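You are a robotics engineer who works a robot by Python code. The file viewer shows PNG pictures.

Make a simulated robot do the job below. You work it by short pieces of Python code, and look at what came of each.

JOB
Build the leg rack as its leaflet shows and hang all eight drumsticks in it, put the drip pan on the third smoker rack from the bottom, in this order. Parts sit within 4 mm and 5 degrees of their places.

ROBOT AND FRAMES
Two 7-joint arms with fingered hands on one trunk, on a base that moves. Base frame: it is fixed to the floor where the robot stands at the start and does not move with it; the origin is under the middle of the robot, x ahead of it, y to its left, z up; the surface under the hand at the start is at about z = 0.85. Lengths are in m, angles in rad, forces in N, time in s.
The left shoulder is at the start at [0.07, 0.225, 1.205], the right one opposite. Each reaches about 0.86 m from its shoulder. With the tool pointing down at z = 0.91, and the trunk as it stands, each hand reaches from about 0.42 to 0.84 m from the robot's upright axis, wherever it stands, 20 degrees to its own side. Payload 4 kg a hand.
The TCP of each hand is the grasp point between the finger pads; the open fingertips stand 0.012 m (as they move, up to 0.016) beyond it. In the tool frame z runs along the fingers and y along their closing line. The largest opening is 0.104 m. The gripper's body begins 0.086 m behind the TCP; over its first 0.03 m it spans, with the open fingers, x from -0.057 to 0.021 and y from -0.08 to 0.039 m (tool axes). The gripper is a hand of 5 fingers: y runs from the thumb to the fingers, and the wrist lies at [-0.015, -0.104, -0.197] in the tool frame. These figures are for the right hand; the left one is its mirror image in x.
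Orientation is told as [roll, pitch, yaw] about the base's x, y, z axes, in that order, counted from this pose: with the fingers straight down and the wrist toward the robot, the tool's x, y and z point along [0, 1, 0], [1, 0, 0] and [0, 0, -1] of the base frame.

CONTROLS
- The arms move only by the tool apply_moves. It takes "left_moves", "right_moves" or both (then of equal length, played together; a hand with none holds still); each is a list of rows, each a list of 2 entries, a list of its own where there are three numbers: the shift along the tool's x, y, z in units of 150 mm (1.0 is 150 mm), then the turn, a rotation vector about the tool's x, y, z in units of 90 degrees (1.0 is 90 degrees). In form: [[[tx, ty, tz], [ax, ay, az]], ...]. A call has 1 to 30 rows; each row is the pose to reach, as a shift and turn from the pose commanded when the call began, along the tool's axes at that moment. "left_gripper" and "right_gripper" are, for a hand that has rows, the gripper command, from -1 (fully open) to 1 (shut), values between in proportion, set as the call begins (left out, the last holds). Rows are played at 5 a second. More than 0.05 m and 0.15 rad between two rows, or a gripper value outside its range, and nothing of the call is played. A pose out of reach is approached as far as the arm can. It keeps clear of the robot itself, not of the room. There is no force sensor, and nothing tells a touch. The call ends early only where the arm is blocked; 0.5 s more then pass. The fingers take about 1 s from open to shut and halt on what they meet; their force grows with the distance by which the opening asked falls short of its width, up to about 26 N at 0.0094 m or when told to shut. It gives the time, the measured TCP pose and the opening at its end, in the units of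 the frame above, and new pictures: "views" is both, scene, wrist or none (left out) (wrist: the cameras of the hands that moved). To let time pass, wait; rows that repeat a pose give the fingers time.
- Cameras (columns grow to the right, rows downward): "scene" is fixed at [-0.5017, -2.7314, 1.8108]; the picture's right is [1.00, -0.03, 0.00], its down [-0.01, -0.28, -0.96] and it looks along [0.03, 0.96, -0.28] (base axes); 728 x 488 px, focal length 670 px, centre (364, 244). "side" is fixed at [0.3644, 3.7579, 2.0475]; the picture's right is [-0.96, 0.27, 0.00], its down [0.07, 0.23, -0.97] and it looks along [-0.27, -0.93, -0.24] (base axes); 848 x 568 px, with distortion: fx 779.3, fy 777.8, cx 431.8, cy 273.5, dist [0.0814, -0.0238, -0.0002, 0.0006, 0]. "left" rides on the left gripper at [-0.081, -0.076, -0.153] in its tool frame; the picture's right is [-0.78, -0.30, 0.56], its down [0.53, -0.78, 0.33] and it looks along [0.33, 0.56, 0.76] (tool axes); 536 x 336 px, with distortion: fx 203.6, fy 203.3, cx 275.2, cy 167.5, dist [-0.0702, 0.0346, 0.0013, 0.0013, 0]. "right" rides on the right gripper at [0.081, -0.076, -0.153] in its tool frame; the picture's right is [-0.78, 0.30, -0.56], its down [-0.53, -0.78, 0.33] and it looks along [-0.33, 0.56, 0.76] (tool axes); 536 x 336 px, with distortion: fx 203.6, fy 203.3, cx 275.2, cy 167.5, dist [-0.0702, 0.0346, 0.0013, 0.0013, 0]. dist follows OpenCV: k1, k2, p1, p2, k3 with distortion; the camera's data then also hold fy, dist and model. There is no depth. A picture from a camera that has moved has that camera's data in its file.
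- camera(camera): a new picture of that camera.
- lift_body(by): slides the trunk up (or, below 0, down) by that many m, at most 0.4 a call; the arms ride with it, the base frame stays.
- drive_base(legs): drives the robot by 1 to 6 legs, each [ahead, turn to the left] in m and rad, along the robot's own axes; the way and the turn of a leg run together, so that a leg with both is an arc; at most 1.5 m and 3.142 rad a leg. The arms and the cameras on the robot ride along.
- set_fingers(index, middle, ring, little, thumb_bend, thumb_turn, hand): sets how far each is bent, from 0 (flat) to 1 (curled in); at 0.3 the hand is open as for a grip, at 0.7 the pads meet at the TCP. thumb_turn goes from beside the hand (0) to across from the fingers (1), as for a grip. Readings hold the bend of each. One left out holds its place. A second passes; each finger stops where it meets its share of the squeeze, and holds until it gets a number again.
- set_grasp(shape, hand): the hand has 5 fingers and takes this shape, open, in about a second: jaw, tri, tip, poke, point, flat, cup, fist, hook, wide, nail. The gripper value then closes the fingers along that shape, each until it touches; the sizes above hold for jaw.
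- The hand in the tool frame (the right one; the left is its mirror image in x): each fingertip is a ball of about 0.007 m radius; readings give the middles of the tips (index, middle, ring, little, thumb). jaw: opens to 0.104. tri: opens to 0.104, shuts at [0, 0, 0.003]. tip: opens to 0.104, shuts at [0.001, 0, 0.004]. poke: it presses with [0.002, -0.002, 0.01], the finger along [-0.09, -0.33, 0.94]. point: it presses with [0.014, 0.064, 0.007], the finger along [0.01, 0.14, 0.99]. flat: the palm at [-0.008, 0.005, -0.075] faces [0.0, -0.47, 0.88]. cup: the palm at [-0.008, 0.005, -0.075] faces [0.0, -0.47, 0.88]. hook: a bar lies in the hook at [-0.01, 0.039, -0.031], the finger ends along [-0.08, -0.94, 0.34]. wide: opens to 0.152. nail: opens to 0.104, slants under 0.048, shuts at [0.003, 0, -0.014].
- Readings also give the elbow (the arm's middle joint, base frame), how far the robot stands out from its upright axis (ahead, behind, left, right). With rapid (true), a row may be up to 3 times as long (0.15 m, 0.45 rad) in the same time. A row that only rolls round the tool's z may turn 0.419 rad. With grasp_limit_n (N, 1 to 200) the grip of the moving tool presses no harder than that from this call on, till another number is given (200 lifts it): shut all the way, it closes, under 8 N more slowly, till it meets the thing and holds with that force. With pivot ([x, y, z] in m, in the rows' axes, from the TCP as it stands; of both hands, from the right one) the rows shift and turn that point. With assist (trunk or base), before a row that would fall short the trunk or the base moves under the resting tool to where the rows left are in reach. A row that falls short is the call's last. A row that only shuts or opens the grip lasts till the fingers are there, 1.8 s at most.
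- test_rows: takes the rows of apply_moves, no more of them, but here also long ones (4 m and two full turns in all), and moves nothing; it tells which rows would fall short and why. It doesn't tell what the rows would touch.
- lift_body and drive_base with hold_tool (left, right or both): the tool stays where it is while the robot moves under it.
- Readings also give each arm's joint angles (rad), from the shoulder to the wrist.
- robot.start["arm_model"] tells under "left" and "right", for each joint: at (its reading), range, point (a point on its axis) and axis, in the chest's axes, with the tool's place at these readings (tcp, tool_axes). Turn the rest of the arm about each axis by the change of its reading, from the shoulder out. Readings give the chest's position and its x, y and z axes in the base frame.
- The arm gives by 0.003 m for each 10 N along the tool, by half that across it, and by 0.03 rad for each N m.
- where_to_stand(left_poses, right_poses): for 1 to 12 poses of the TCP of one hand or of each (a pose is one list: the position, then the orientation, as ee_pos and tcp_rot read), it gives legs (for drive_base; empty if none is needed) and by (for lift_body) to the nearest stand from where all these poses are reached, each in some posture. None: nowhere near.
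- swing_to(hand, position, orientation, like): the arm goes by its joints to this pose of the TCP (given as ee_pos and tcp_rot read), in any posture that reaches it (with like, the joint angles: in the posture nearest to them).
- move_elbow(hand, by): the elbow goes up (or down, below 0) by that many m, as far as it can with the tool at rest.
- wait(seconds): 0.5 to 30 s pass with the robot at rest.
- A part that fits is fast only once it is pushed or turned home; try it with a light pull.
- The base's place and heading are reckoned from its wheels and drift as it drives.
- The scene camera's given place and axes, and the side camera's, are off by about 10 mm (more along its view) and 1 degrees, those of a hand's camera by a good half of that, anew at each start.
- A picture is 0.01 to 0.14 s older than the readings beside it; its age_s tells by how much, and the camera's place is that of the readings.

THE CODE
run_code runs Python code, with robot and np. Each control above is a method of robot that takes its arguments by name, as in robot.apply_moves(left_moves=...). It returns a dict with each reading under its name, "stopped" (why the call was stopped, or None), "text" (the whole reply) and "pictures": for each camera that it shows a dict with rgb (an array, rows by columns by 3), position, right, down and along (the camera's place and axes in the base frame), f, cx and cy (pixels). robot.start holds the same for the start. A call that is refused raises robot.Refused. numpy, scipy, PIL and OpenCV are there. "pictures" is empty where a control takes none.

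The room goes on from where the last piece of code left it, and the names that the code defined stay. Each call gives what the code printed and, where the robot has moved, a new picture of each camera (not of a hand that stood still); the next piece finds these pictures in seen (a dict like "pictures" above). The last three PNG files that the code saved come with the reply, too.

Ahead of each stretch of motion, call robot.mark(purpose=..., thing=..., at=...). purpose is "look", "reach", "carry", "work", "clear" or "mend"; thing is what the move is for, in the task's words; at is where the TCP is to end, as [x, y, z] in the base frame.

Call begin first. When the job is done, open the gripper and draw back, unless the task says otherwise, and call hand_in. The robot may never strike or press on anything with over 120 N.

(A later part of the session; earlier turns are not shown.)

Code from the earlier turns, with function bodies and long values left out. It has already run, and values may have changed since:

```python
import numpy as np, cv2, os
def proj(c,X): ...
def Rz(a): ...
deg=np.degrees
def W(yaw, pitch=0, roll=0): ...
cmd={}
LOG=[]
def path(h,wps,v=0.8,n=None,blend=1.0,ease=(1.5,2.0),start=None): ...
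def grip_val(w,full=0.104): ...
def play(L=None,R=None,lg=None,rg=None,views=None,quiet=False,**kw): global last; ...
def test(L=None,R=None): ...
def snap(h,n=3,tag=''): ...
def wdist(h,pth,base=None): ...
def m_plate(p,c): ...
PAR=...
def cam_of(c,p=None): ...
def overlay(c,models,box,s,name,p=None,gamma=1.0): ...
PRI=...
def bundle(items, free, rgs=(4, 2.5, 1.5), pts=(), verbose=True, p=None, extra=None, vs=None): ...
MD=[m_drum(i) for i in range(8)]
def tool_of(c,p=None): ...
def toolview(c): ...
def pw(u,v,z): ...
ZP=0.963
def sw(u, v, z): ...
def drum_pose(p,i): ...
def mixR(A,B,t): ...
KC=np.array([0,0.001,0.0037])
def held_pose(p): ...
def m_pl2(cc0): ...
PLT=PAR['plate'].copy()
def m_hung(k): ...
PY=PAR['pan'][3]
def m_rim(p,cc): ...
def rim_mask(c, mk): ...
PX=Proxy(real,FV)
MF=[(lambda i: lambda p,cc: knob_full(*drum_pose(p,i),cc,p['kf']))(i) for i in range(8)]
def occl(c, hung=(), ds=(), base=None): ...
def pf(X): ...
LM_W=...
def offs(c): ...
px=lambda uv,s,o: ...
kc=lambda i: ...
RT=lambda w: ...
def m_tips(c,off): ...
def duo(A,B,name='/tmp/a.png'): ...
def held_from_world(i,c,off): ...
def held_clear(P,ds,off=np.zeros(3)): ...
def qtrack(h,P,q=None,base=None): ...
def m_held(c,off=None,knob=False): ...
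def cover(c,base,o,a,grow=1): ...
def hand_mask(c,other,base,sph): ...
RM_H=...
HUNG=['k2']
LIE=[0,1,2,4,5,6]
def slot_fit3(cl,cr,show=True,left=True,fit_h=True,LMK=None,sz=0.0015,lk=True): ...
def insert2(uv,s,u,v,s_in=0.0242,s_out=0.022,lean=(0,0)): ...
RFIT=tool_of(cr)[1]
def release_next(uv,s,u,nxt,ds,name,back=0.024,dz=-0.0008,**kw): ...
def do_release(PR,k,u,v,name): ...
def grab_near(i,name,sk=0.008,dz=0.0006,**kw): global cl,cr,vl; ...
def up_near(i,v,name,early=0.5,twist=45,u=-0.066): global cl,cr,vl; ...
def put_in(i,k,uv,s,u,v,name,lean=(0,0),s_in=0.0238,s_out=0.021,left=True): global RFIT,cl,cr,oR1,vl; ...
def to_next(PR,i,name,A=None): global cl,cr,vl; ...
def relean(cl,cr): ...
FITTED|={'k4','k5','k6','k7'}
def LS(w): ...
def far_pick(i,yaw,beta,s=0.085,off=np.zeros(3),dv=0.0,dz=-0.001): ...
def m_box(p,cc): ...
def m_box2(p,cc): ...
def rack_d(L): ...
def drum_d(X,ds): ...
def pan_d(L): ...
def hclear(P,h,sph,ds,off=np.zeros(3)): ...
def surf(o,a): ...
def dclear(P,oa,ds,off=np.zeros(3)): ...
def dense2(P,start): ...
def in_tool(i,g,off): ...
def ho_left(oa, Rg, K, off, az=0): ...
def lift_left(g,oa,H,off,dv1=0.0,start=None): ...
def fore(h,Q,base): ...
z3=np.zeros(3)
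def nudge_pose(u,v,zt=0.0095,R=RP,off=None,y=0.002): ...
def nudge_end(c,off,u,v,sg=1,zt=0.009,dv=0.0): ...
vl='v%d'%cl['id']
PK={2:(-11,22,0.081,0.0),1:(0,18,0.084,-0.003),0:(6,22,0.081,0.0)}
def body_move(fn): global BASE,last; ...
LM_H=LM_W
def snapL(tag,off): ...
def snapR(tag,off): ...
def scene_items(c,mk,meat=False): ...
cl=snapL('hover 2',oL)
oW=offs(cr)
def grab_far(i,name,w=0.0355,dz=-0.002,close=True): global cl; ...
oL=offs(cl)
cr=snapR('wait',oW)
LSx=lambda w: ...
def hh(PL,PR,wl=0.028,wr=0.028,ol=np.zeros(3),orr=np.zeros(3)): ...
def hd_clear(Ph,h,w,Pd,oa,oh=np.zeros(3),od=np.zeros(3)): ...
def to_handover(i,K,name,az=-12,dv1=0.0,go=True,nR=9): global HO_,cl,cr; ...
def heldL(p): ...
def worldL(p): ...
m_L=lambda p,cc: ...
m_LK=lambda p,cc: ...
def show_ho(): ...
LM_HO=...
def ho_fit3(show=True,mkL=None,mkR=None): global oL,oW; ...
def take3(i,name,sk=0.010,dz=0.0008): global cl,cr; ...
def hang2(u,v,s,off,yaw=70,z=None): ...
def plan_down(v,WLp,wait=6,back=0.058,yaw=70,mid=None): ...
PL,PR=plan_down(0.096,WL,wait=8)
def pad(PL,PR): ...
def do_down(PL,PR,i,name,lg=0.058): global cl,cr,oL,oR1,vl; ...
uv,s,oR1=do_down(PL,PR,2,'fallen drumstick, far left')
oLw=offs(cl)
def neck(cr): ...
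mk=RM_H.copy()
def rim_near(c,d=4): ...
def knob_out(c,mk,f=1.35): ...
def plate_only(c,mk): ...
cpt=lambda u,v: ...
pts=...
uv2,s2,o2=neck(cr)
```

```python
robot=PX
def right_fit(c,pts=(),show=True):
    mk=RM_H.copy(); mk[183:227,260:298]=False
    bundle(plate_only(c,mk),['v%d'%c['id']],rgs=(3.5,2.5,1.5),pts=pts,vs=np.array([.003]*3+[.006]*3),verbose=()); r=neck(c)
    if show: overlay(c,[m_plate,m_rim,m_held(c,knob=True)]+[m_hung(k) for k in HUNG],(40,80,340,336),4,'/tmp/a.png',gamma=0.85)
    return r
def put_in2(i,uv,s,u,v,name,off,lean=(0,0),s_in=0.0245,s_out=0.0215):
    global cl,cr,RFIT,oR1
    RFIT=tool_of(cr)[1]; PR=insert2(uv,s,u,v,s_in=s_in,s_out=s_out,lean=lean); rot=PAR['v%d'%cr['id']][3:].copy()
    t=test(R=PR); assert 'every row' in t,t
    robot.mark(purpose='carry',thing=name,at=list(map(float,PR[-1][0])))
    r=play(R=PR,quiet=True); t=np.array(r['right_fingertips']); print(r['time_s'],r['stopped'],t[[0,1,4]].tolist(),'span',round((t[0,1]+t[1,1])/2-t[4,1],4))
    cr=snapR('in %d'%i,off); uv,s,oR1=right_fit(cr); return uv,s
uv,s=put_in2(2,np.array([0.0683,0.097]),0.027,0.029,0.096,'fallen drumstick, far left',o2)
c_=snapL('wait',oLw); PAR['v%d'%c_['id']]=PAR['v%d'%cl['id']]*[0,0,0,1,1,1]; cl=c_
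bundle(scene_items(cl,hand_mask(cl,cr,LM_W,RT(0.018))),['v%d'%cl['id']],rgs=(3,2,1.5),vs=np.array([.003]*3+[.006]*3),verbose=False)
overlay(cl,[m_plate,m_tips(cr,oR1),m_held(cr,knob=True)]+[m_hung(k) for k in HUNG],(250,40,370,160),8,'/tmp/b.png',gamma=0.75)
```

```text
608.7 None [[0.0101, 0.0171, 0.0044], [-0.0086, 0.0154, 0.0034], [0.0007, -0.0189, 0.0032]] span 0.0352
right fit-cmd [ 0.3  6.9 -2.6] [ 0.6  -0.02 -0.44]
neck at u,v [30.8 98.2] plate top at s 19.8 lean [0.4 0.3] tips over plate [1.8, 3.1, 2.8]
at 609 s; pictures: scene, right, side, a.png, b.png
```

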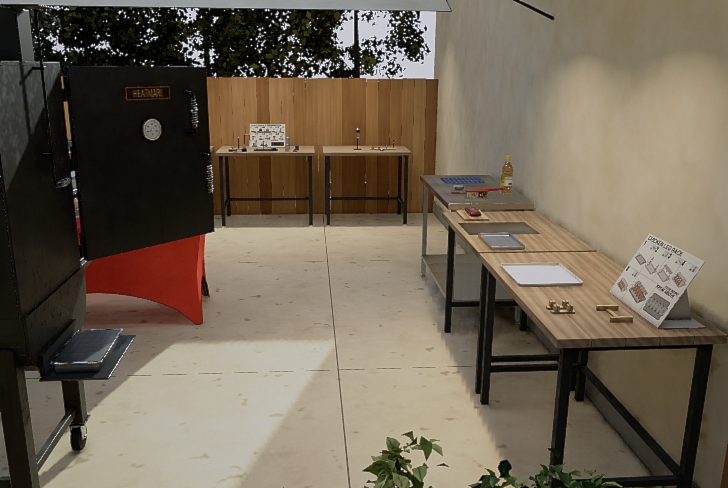

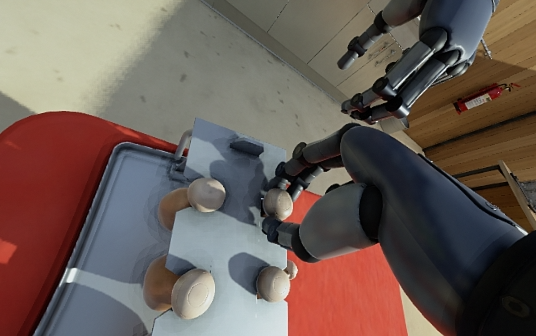

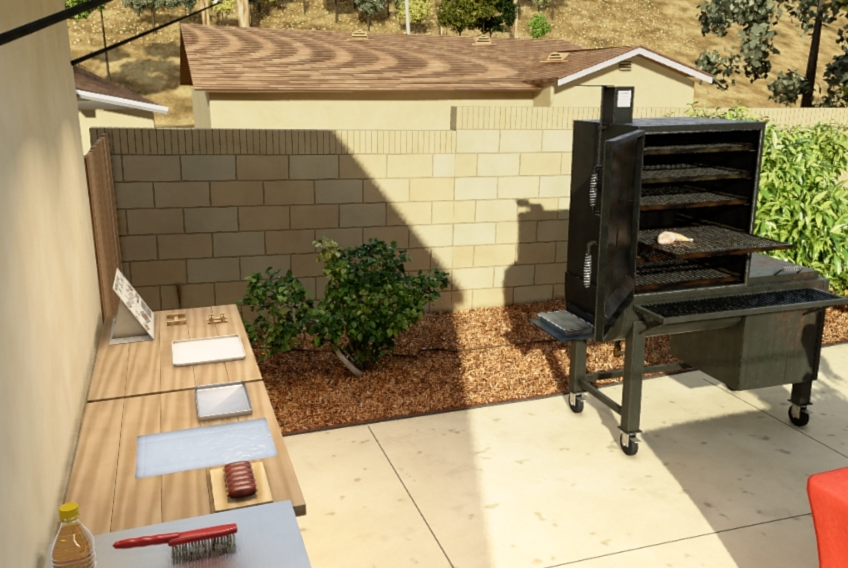

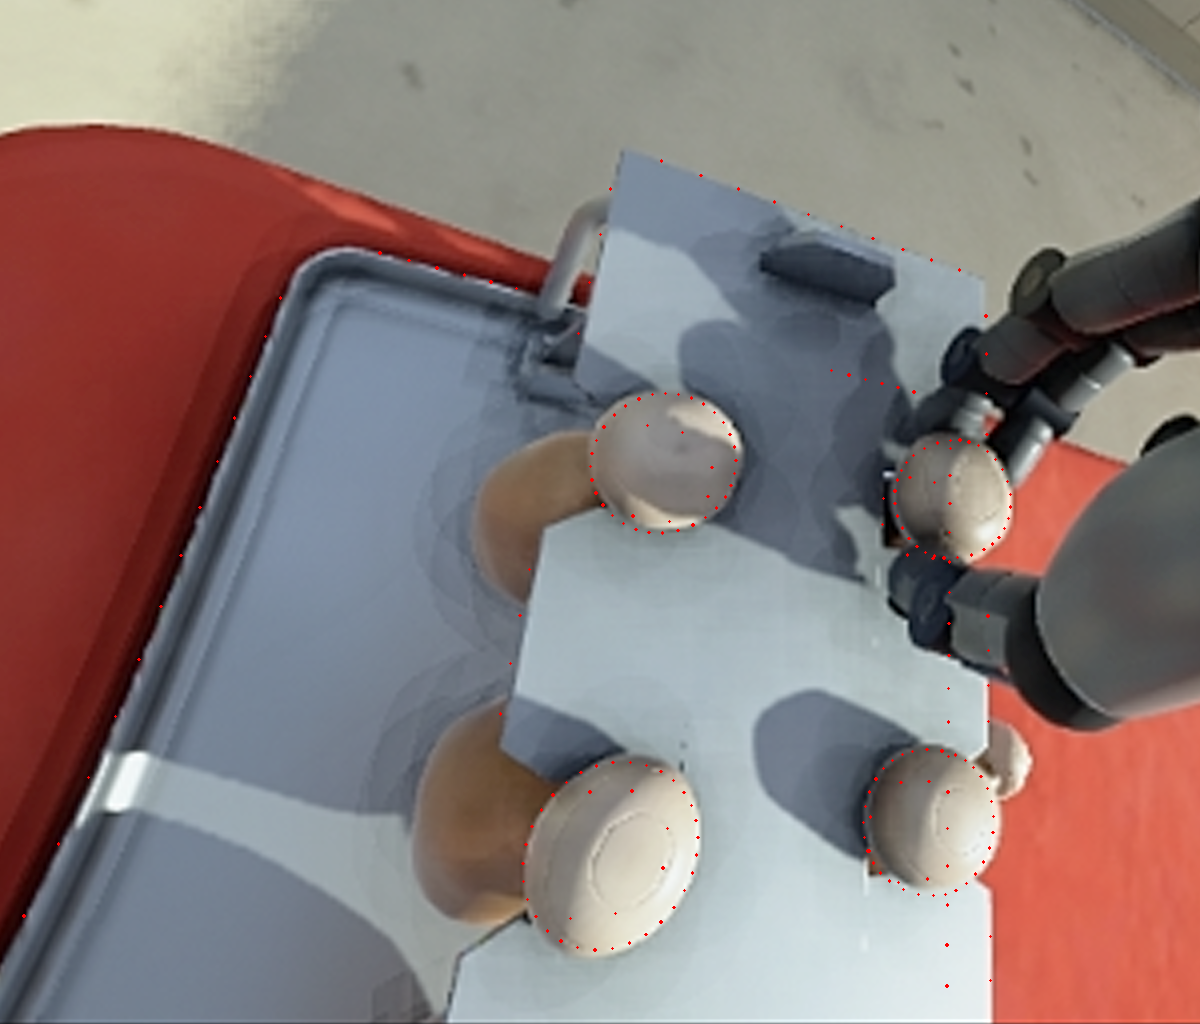

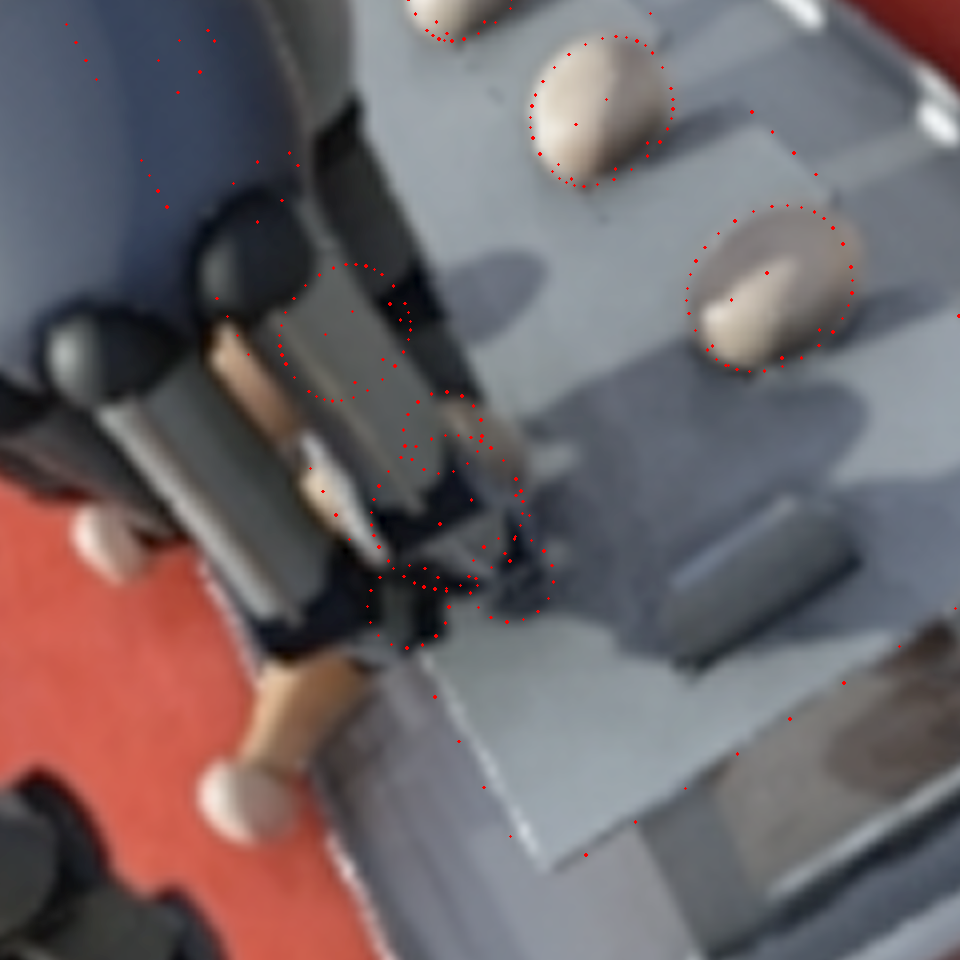

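```python
robot=PX
def release2(k,uv,u,v,name):
    global cr
    p,R=cmd['right']; rel=(p+Rz(PLT[3])@[np.clip(u-uv[0],-0.002,0.002),np.clip(v-uv[1],-0.0015,0.0015),0],R)
    robot.mark(purpose='clear',thing=name,at=list(map(float,rel[0]+[0,0,0.03])))
    r=play(R=[rel],quiet=True) if 0 else None
    r=play(R=[rel]*3,rg=grip_val(0.038),quiet=True)
    cr=c=snapR('rel '+k,oR1); PAR[k]=np.array([u,v,0.0]); HUNG.append(k)
    bundle(plate_only(c,RM_H),['v%d'%c['id']],rgs=(3.5,2.5,1.5),vs=np.array([.003]*3+[.006]*3),verbose=False)
    PRI[k]=(PAR[k].copy(),np.array([0.01,0.01,0.0001])); mk=np.ones((336,536),bool); mk[218:250,250:290]=False
    bundle([(c,m_hung(k),'gr','any',2,0.8,mk),(c,m_hung(k),'kn','any',2,0.8,mk)],[k],rgs=(4,2.5,1.5),verbose=False); print(k,(PAR[k]*1000).round(1)); FITTED.add(k)
    return overlay(c,[m_plate,m_hung(k)],(225,165,320,260),6,None,gamma=0.8)
def plan_next(i,WRp,waitL=4):
    yaw,be,s_,dv=PK[i]; g=far_pick(i,yaw,be,s_,off=oL,dv=dv); hov=(g[0]-0.068*g[1][:,2],g[1])
    p,R=cmd['right']; PR=path('right',[(p+[0,0,0.035],R),(p*0.5+WRp[0]*0.5+[0,0,0.01],mixR(R,WRp[1],0.5)),WRp],v=0.9,ease=(2,2.5),blend=0.7)
    pl,Rl=cmd['left']; X=pf(hov[0]); Y=pf(pl)
    PL=[cmd['left']]*waitL+path('left',[(pw(0.095,X[1]*0.55+Y[1]*0.45,1.015),mixR(Rl,hov[1],0.5)),(pw(0.092,X[1]+0.01,0.985),mixR(Rl,hov[1],0.9)),hov],v=0.85,ease=(2,3),blend=0.8)
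    PL,PR=pad(PL,PR)
    print(len(PL),'hands',hh(PL,PR,0.037,0.028,oL,oR1).min(),'left',hclear(PL,'left',LS(0.037),LIE+HUNG,oL).min(0),'right',hclear(PR,'right',RT(0.026),HUNG,oR1).min(0),'w',wdist('left',PL).max().round(3),wdist('right',PR).min().round(3))
    t=test(L=PL,R=PR); assert 'every row' in t,t
    return PL,PR
def go_next(PL,PR,i,name,lg=0.058):
    global cl,cr,oL,oW
    robot.mark(purpose='reach',thing=name,at=list(map(float,PL[-1][0])))
    r=play(L=PL,R=PR,lg=grip_val(lg),quiet=True); print(r['time_s'],r['stopped'],r['left_joint angles'],r['left_elbow'],np.array(r['left_fingertips'])[[0,1,4]].tolist())
    cl=snapL('hover %d'%i,oL); bundle(scene_items(cl,LM_H,True),['v%d'%cl['id']],rgs=(4,2.5,1.5),vs=np.array([.003]*3+[.008]*3),verbose=False); oL=offs(cl)
    cr=snapR('wait',oW); mk=hand_mask(cr,cl,RM_H,[((-x[0],x[1],x[2]),r) for x,r in LS(0.035)]); bundle(scene_items(cr,mk,True),['v%d'%cr['id']],rgs=(4,2.5,1.5),vs=np.array([.003]*3+[.008]*3),verbose=False); offs(cr)
    duo(overlay(cl,[m_plate,m_rim]+[m_hung(k) for k in HUNG]+[MF[j] for j in LIE]+[MD[j] for j in LIE],(200,90,440,320),4,None,gamma=0.8),overlay(cr,[m_plate,m_tips(cl,oL)]+[MF[j] for j in LIE]+[m_hung(k) for k in HUNG],(130,60,260,230),5,None))
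A=release2('k3',uv,0.029,0.096,'far left drumstick'); A.save('/tmp/b.png'); assert abs(PAR['k3'][0]-0.03)<0.005
oL=Rz(PY)@np.array([-0.0035,0.001,-0.0015]); oW=Rz(PY)@np.array([-0.003,0.0045,-0.0022])
WR=(pw(0.03,-0.19,1.15),Rz(PY)@W(60,8))
PL,PR=plan_next(1,WR); assert hh(PL,PR,0.037,0.028,oL,oR1).min()>25 and hclear(PL,'left',LS(0.037),LIE+HUNG,oL).min()>=8
go_next(PL,PR,1,'fallen drumstick, far middle',lg=0.060)
```

```text
k3 [26.7 97.9  0. ]
14 hands 51.0 left [64 19 34] right [116  12   7] w 0.594 0.392
613.7 None [1.491, 0.222, -1.768, 0.93, 2.361, -1.183, -0.963] [0.6055, 0.5699, 1.1957] [[-0.0099, 0.0365, 0.0042], [0.0092, 0.0373, 0.0041], [0.0003, -0.0379, 0.0031]]
left fit-cmd [-1.8  1.3 -2.8] [ 0.45 -0.28 -0.03]
right fit-cmd [-4.3  6.  -5.7] [ 0.52 -0.09 -0.34]
at 614 s; pictures: scene, right, left, side, b.png, a.png
```

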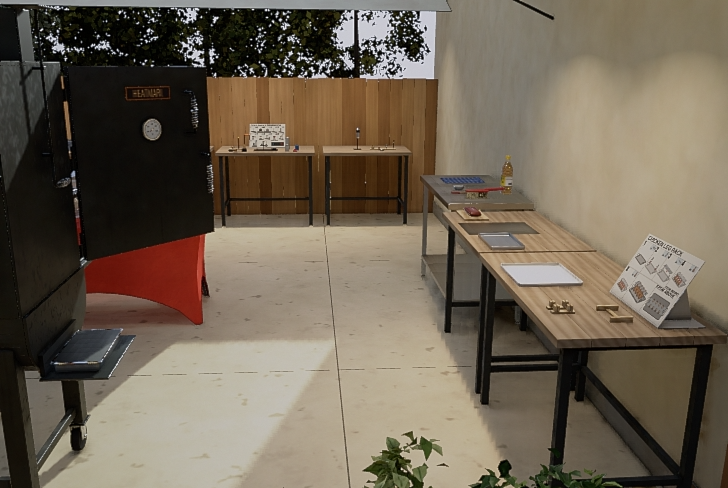

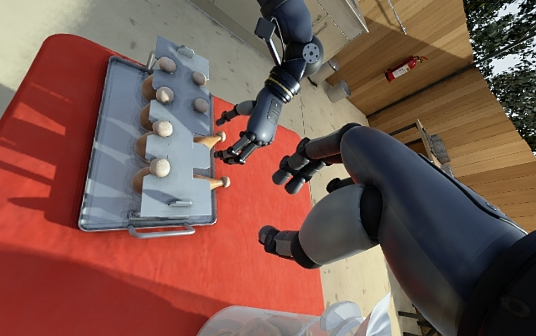

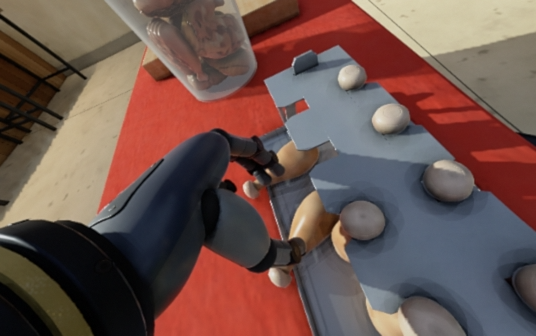

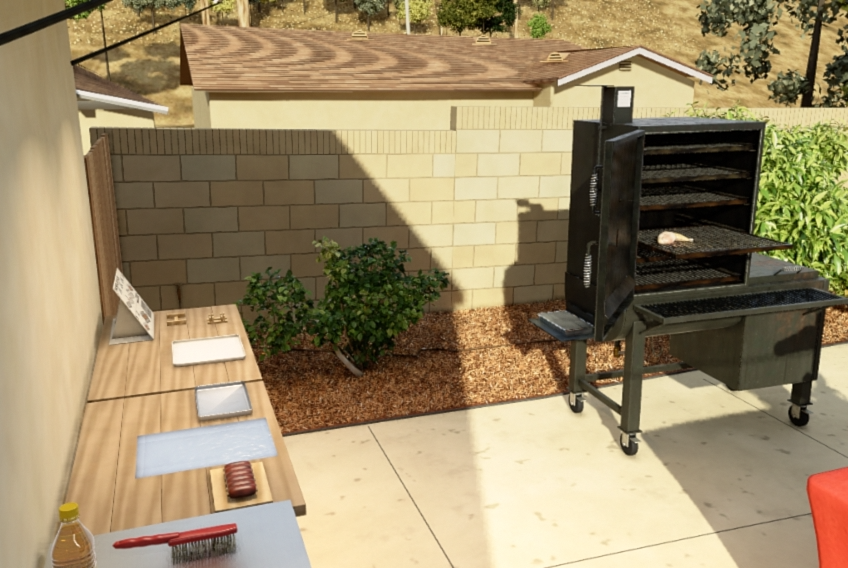

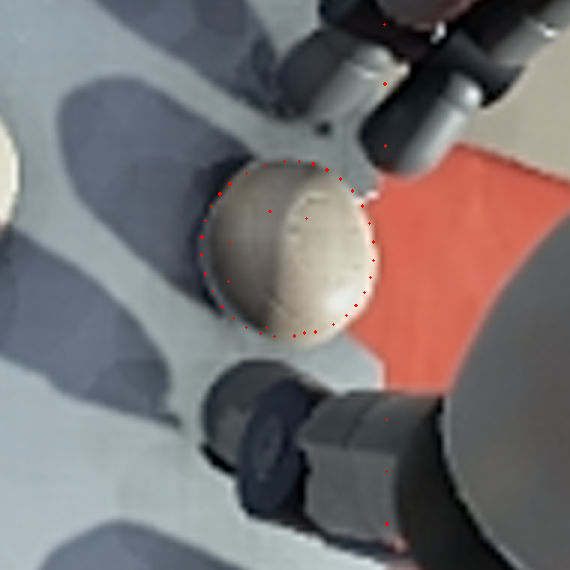

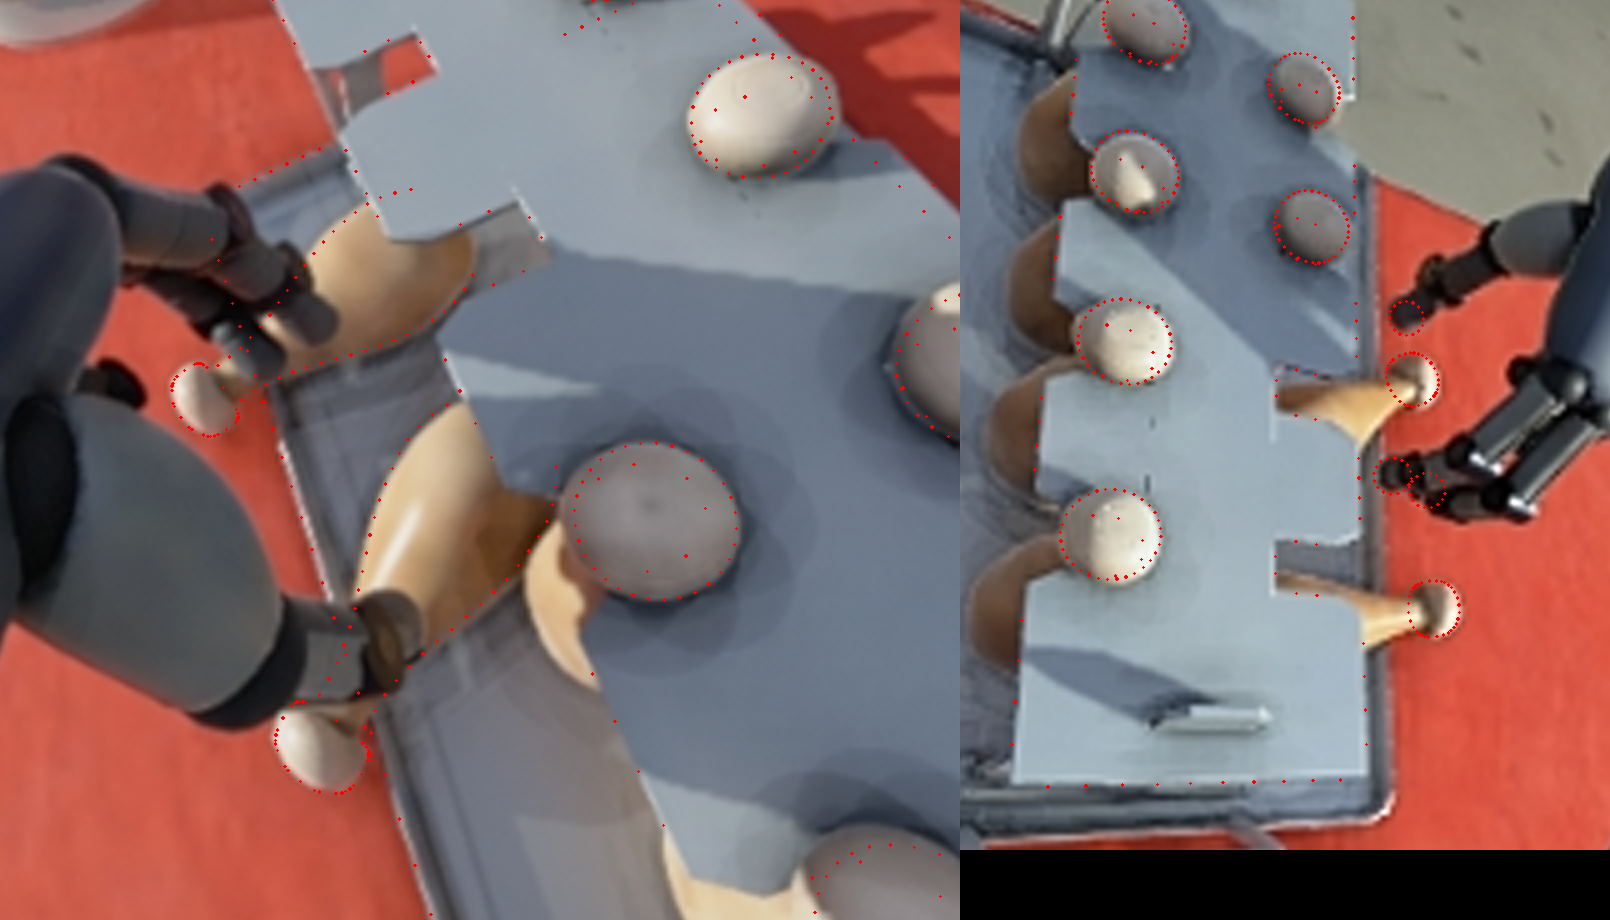

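```python
robot=PX
def contacts(g,i,off,w=0.0375):
    o,a=drum_pose(PAR,i); out=[]
    for x,sg in ((-0.0092,1),(0.0092,1),(0,-1)):
        for y in np.arange(w,0,-0.0003):
            X=g[0]+off+g[1]@[x,sg*y,0.0037]; d=drum_d(X[None],[i])[0]
            if d<0.007: break
        n=np.array([(drum_d((X+e*1e-3)[None],[i])[0]-drum_d((X-e*1e-3)[None],[i])[0]) for e in np.eye(3)]); n/=np.linalg.norm(n); nt=g[1].T@n
        out.append('y %.0f s %.0f n(%.0f,%.0f)'%(sg*y*1000,(X-0.007*n-o)@a*1000,deg(np.arcsin(nt[0])),deg(np.arcsin(nt[2]))))
    return ' | '.join(out)
for yaw,be in ((0,18),(6,19),(12,21)):
    for s_ in (0.084,0.090):
        for dv in (0.0,0.003):
            g=far_pick(1,yaw,be,s_,dv=dv,dz=-0.002); P=[(g[0]-d*g[1][:,2],g[1]) for d in (0.03,0.02,0.01,0)]
            print(yaw,be,s_,dv,hclear(P,'left',LS(0.0375),[0]+HUNG).min(0),'own',hclear(P,'left',LS(0.0375),[1])[:,2].min(),contacts(g,1,z3))
```

```text
0 18 0.084 0.0 [10 13  2] own 1 y 36 s 109 n(4,-2) | y 30 s 94 n(31,1) | y -32 s 66 n(-18,10)
0 18 0.084 0.003 [10 13  2] own -2 y 38 s 108 n(5,-3) | y 33 s 94 n(31,1) | y -29 s 66 n(-18,10)
0 18 0.09 0.0 [10  9 -2] own 2 y 33 s 112 n(-7,1) | y 29 s 99 n(23,3) | y -34 s 71 n(-19,11)
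0 18 0.09 0.003 [10  9 -2] own 2 y 36 s 112 n(-7,1) | y 32 s 99 n(23,3) | y -31 s 71 n(-19,11)
6 19 0.084 0.0 [10  9 -2] own 2 y 35 s 107 n(5,-3) | y 29 s 92 n(32,0) | y -31 s 70 n(-13,9)
6 19 0.084 0.003 [10  9 -2] own -1 y 38 s 106 n(5,-3) | y 32 s 92 n(32,0) | y -28 s 70 n(-13,9)
6 19 0.09 0.0 [10  4 -5] own 4 y 32 s 110 n(-4,-0) | y 29 s 96 n(22,3) | y -33 s 75 n(-17,10)
6 19 0.09 0.003 [10  4 -6] own 2 y 35 s 110 n(-4,-0) | y 32 s 96 n(22,3) | y -30 s 75 n(-17,10)
12 21 0.084 0.0 [10  6 -5] own 4 y 34 s 104 n(5,-4) | y 28 s 89 n(29,1) | y -31 s 73 n(-9,8)
12 21 0.084 0.003 [10  5 -6] own 1 y 37 s 104 n(5,-4) | y 31 s 89 n(29,1) | y -28 s 73 n(-9,8)
12 21 0.09 0.0 [10  1 -8] own 5 y 31 s 108 n(-4,-1) | y 28 s 94 n(22,3) | y -32 s 77 n(-15,10)
12 21 0.09 0.003 [10  1 -9] own 3 y 34 s 108 n(-4,-1) | y 31 s 94 n(22,3) | y -29 s 77 n(-15,10)
at 614 s; pictures: none, as the robot has not moved
```

```python
robot=PX
PK[1]=(3,19,0.085,-0.001)
yaw,be,s_,dv=PK[1]; g=far_pick(1,yaw,be,s_,off=oL,dv=dv,dz=-0.002)
PL=path('left',[(g[0]-0.045*g[1][:,2],g[1]),g],n=6,ease=(1.5,3)); print(hclear(PL,'left',LS(0.039),[0]+HUNG,oL).T,hclear(PL,'left',LS(0.039),[1],oL)[:,2],contacts(g,1,oL,0.04))
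t=test(L=PL); assert 'every row' in t,t
robot.mark(purpose='reach',thing='fallen drumstick, far middle',at=list(map(float,g[0])))
r=play(L=PL,lg=grip_val(0.0635),grasp_limit_n=9,quiet=True); assert not r['stopped']; print(np.array(r['left_fingertips'])[[0,1,4]].tolist())
r=play(L=[g],lg=1.0,quiet=True); t=np.array(r['left_fingertips']); print(r['time_s'],t[[0,1,4]].tolist(),r['left_gripper_width'])
LIE.remove(1)
def look_grip(i):
    global cl,cr,oL
    cl=snapL('grip %d'%i,oL); bundle(scene_items(cl,LM_H),['v%d'%cl['id']],rgs=(3,2,1.5),vs=np.array([.003]*3+[.008]*3),verbose=False); oL=offs(cl)
    c0=cr; cr=snap('right',3,'wait'); cr['id']=len(LOG)-1
    for k in ('position','right','down','along'): cr[k]=c0[k]
    PAR['v%d'%cr['id']]=PAR['v%d'%c0['id']].copy(); u,v=proj(cam_of(cr),kc(i)(PAR))
    duo(overlay(cl,[m_plate,MD[i],MF[i],m_tips(cl,oL)],(190,130,370,320),5,None,gamma=0.7),overlay(cr,[m_plate,MF[i],MD[i],m_tips(cl,oL)],(u-40,v-40,u+40,v+40),9,None))
look_grip(1)
```

```text
[[57 42 29 21 13 10]
 [21 21 14 12 12 11]
 [31 18  8  2  0 -1]] [38 23 11  5  5  5] y 34 s 109 n(3,-2) | y 29 s 94 n(30,1) | y -33 s 69 n(-15,10)
[[-0.0094, 0.0389, 0.0036], [0.0093, 0.0388, 0.0038], [0.0001, -0.0402, 0.0035]]
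616.3 [[-0.0089, 0.0339, 0.0029], [0.0092, 0.029, 0.0031], [-0.0007, -0.0333, 0.0031]] 0.0491
left fit-cmd [-3.7  1.2 -3. ] [-0.12  0.54 -0.5 ]
at 616 s; pictures: scene, left, side, a.png
```

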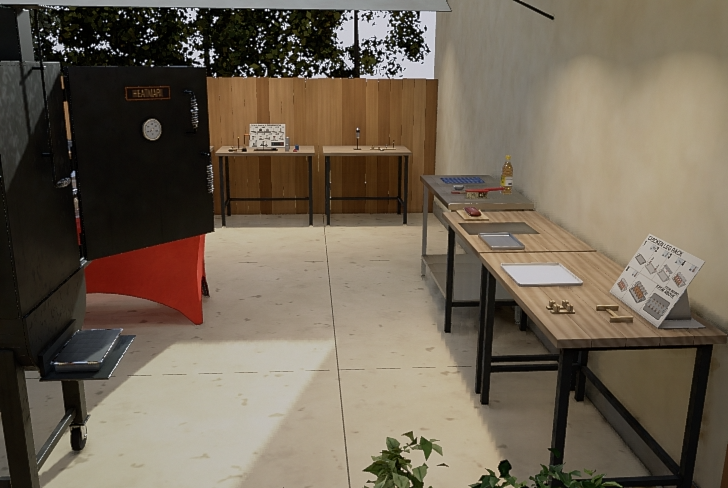

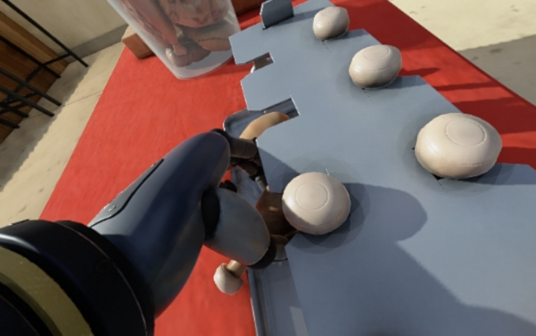

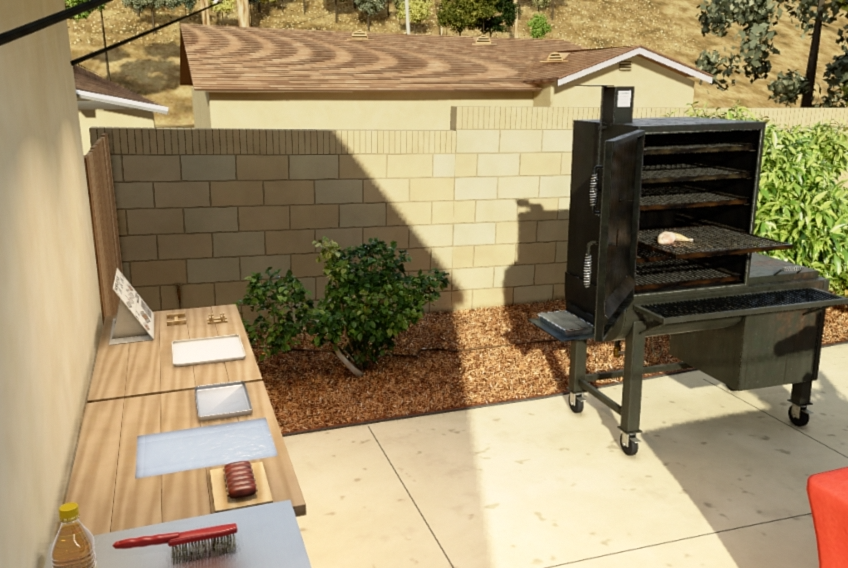

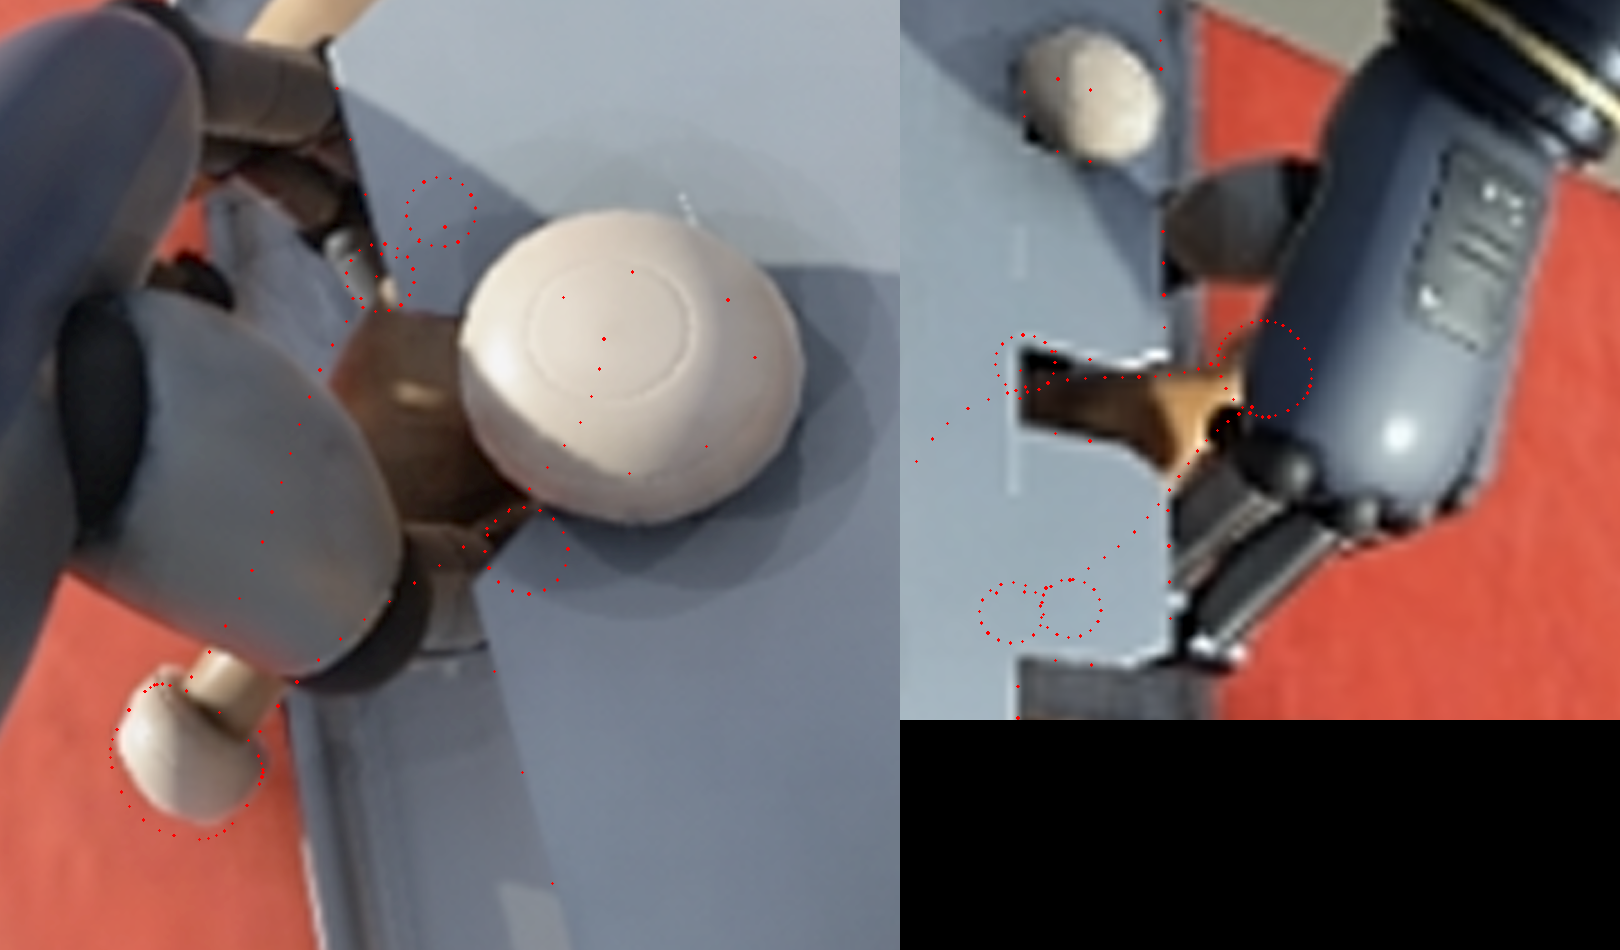

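```python
robot=PX
oL=Rz(PY)@np.array([-0.0018,0.0013,-0.0028]); OA=in_tool(1,cmd['left'],oL); print(OA)
tv=dict(toolview(cl)); tv['dist']=cl['dist']; print(proj(cam_of(tv),OA[0]+0.007*OA[1]))
K=pw(0.085,-0.02,1.118)
for az in (10,-5,-20,-35):
    H=ho_left(OA,None,K,z3,az); s_=''
    for yaw in (55,70,85):
        RK=Rz(PY)@W(yaw,3); T=(K-RK@KC,RK); s_+=' | yaw %d: %d'%(yaw,hh([H],[T],0.033)[0])
    P2=lift_left(cmd['left'],OA,ho_left(OA,None,K,oL,az),oL); Q,E,EL=qtrack('left',P2)
    print(az,s_,len(P2),hclear(P2,'left',LS(0.033),LIE+HUNG,oL).min(0),dclear(dense2(P2,cmd['left']),OA,LIE+HUNG,oL)[3:].min(0),Q[-1].round(2),E.max().round(3),wdist('left',P2).max().round(3),EL[-1].round(2))
print(dclear(dense2(P2,cmd['left']),OA,LIE+HUNG,oL)[:14].T)
```

```text
(array([ 0.0662, -0.0488, -0.0203]), array([-0.7862,  0.5619,  0.2573]))
[228.6427 280.3664]
10  | yaw 55: 22 | yaw 70: 24 | yaw 85: 26 18 [13 12  3] [ 9 12 11] [ 2.13 -0.01 -2.32  1.96  0.64 -0.98  0.31] 0.0 0.582 [0.57 0.5  1.39]
-5  | yaw 55: 24 | yaw 70: 26 | yaw 85: 30 18 [13 12  3] [ 9 11 11] [ 1.97  0.27 -2.19  2.04  0.44 -0.86 -0.01] 0.0 0.582 [0.58 0.59 1.34]
-20  | yaw 55: 26 | yaw 70: 30 | yaw 85: 28 19 [13 11  3] [ 8 11 10] [ 1.8   0.5  -2.03  2.04  0.47 -0.62 -0.46] 0.0 0.582 [0.56 0.66 1.29]
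-35  | yaw 55: 30 | yaw 70: 29 | yaw 85: 27 20 [13  9  3] [ 8 11 10] [ 1.72  0.63 -1.94  1.97  0.91 -0.35 -1.15] 0.0 0.582 [0.54 0.69 1.26]
[[ 1  2  5  8 12 16 22 29 36 43 49 56 62 68]
 [59 58 55 52 47 42 35 29 23 18 14 11 11 12]
 [ 7  8  9 10 12 14 16 19 23 27 31 35 38 39]]
at 616 s; pictures: none, as the robot has not moved
```

```python
robot=PX
YW=70
to_handover(1,K,'fallen drumstick, far middle',az=-15,dv1=-0.004)
```

```text
19 hand [13 11  5] drum [ 8 11 12] hands [204. 197. 186. 171. 156. 144. 134. 127. 115. 104.  95.  85.  70.  54.  47.  50.  52.  57.  62.  63.] right-drum 25.0 take [29.]
620.8 None [[-0.0088, 0.0322, 0.005], [0.0086, 0.0272, 0.0036], [-0.0001, -0.0323, 0.0024]] 0.0455 [1.829, 0.452, -2.051, 2.056, 0.44, -0.735, -0.33] [1.716, 0.508, -1.367, 1.506, 1.777, -1.19, -0.22]
at 621 s; pictures: scene, right, left, side, b.png, a.png
```

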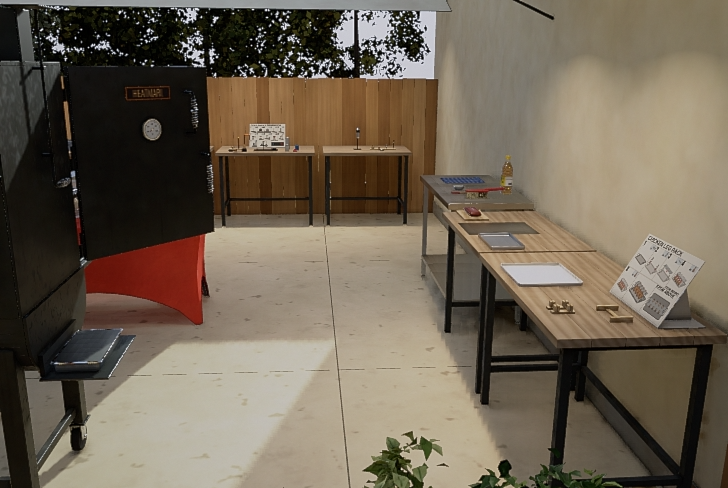

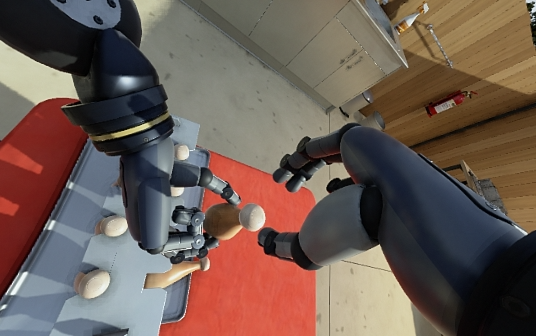

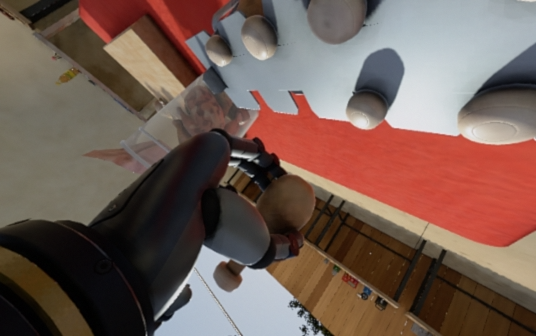

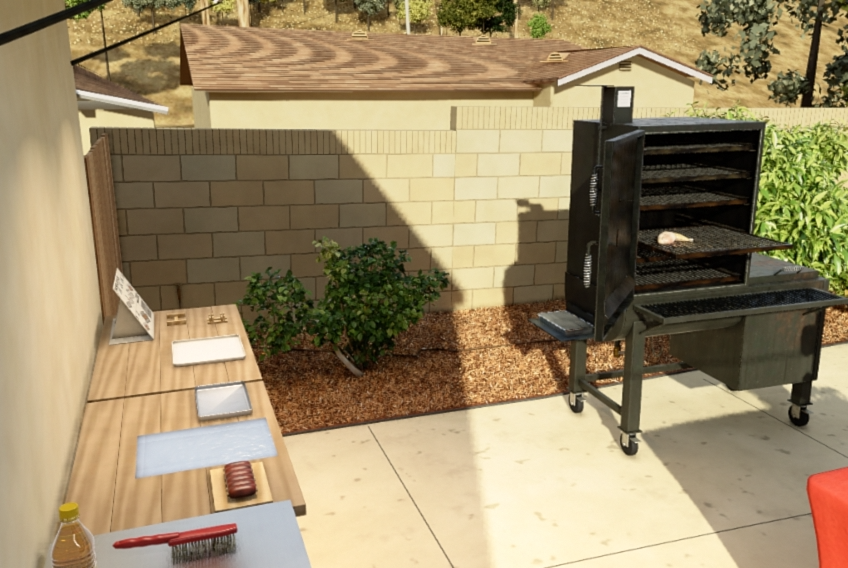

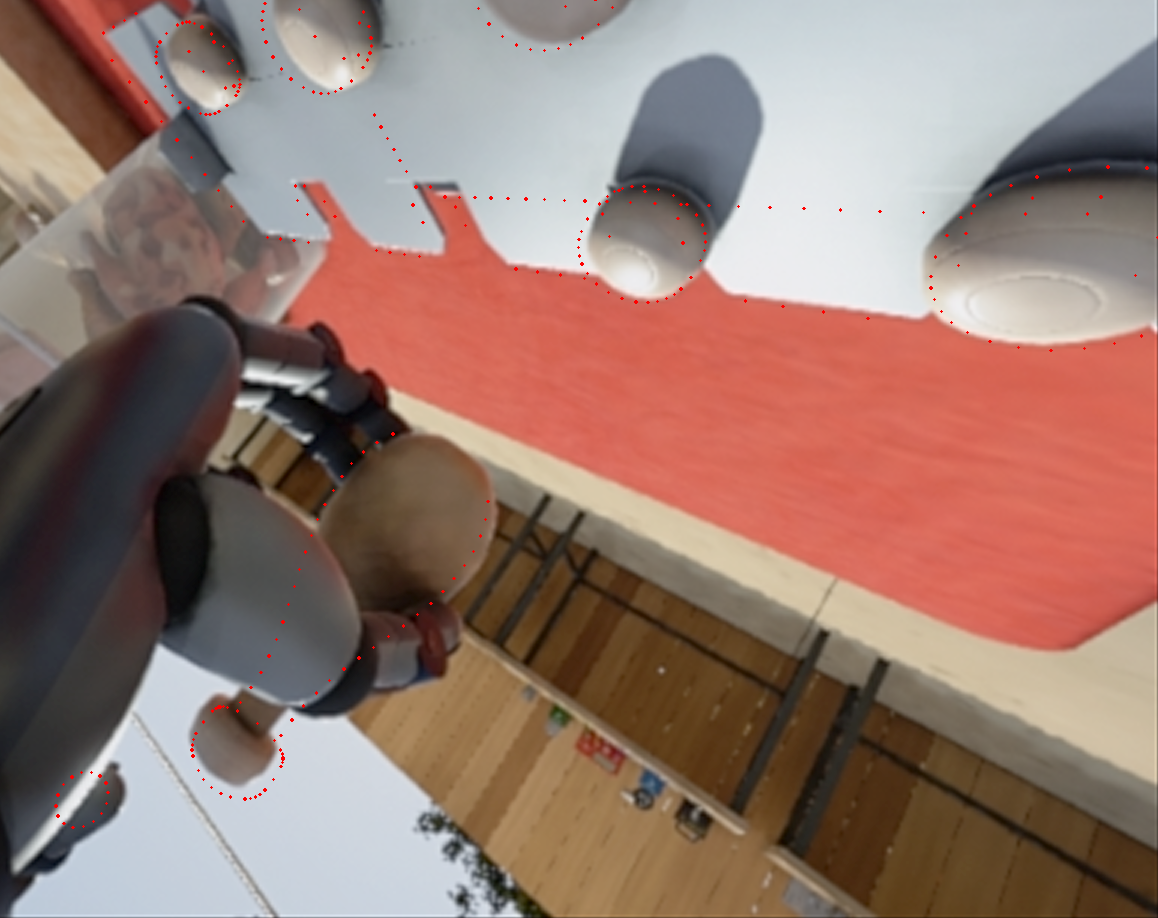

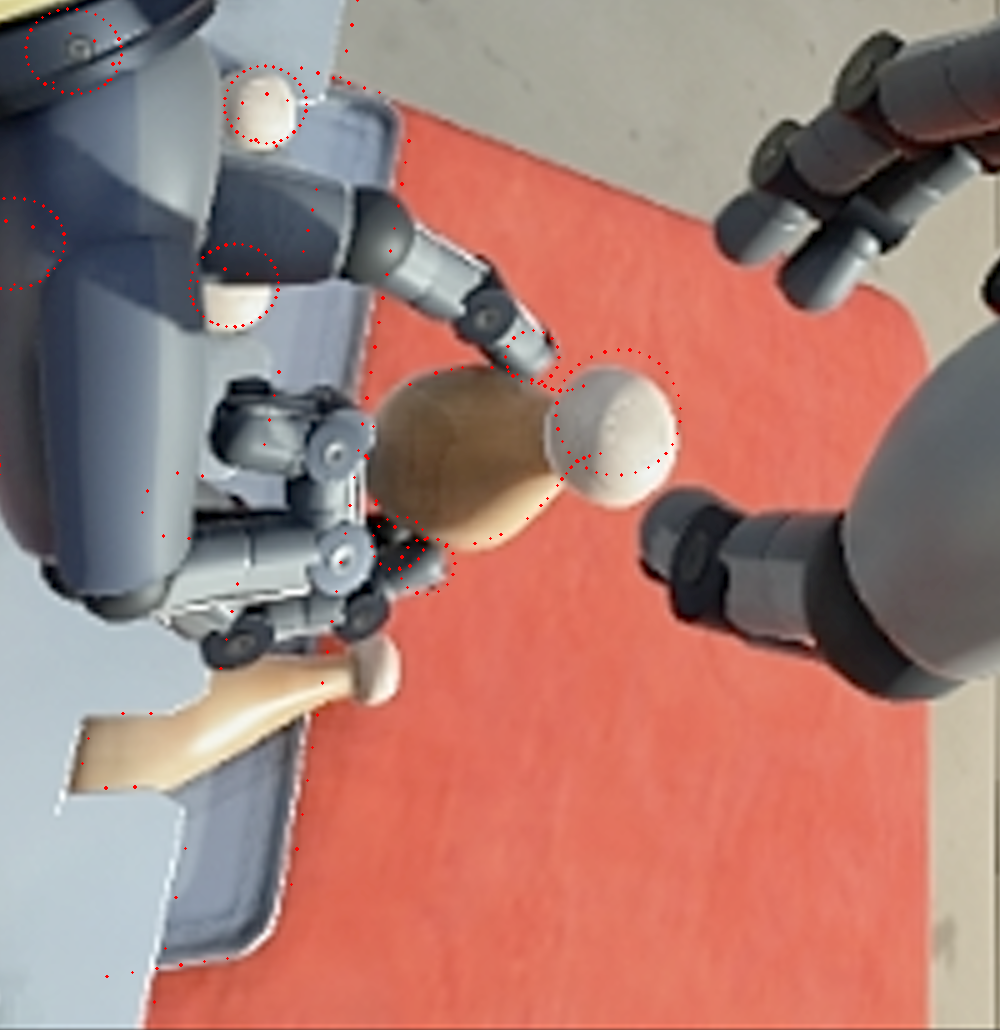

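```python
robot=PX
def ho_init(uvR,uvL=None):
    kf_=lambda p: worldL(p)[0]+0.0068*worldL(p)[1]; PRI['hL']=(PAR['hL'].copy(),np.array([0.001,0.001,0.001,0.1,0.1]))
    pts=[(cr,kf_,uvR,0.5)]+([(cl,kf_,uvL,0.5)] if uvL is not None else [])
    bundle([(cl,m_L,'r','any',1.5,2.0,LM_HO)],['hL'],rgs=(2,),pts=pts,verbose=False)
ho_init(px((612,437),5,(130,130)),px((233,741),3,(150,30)))
ho_fit3()
overlay(cl,[m_plate,m_L,m_LK,m_tips(cr,oW)]+[m_hung(k) for k in HUNG],(150,0,536,336),3,'/tmp/b.png',gamma=0.75)
```

```text
{254: (205, 0.28), 253: (299, 0.33)} []
hL [-0.0017 -0.0018  0.0048  0.6147  0.3647] sd [0.3 0.3 0.4 6.4 7.6]
left fit-cmd [-2.6  0.4 -0.5] [-0.21  0.01 -0.03]
right fit-cmd [-1.8  4.7 -2.9] [ 0.15 -0.46 -0.49]
knob-K [-1.3 -4.4  0.9] lean [2.7 3.3]
at 621 s; pictures: a.png, b.png
```

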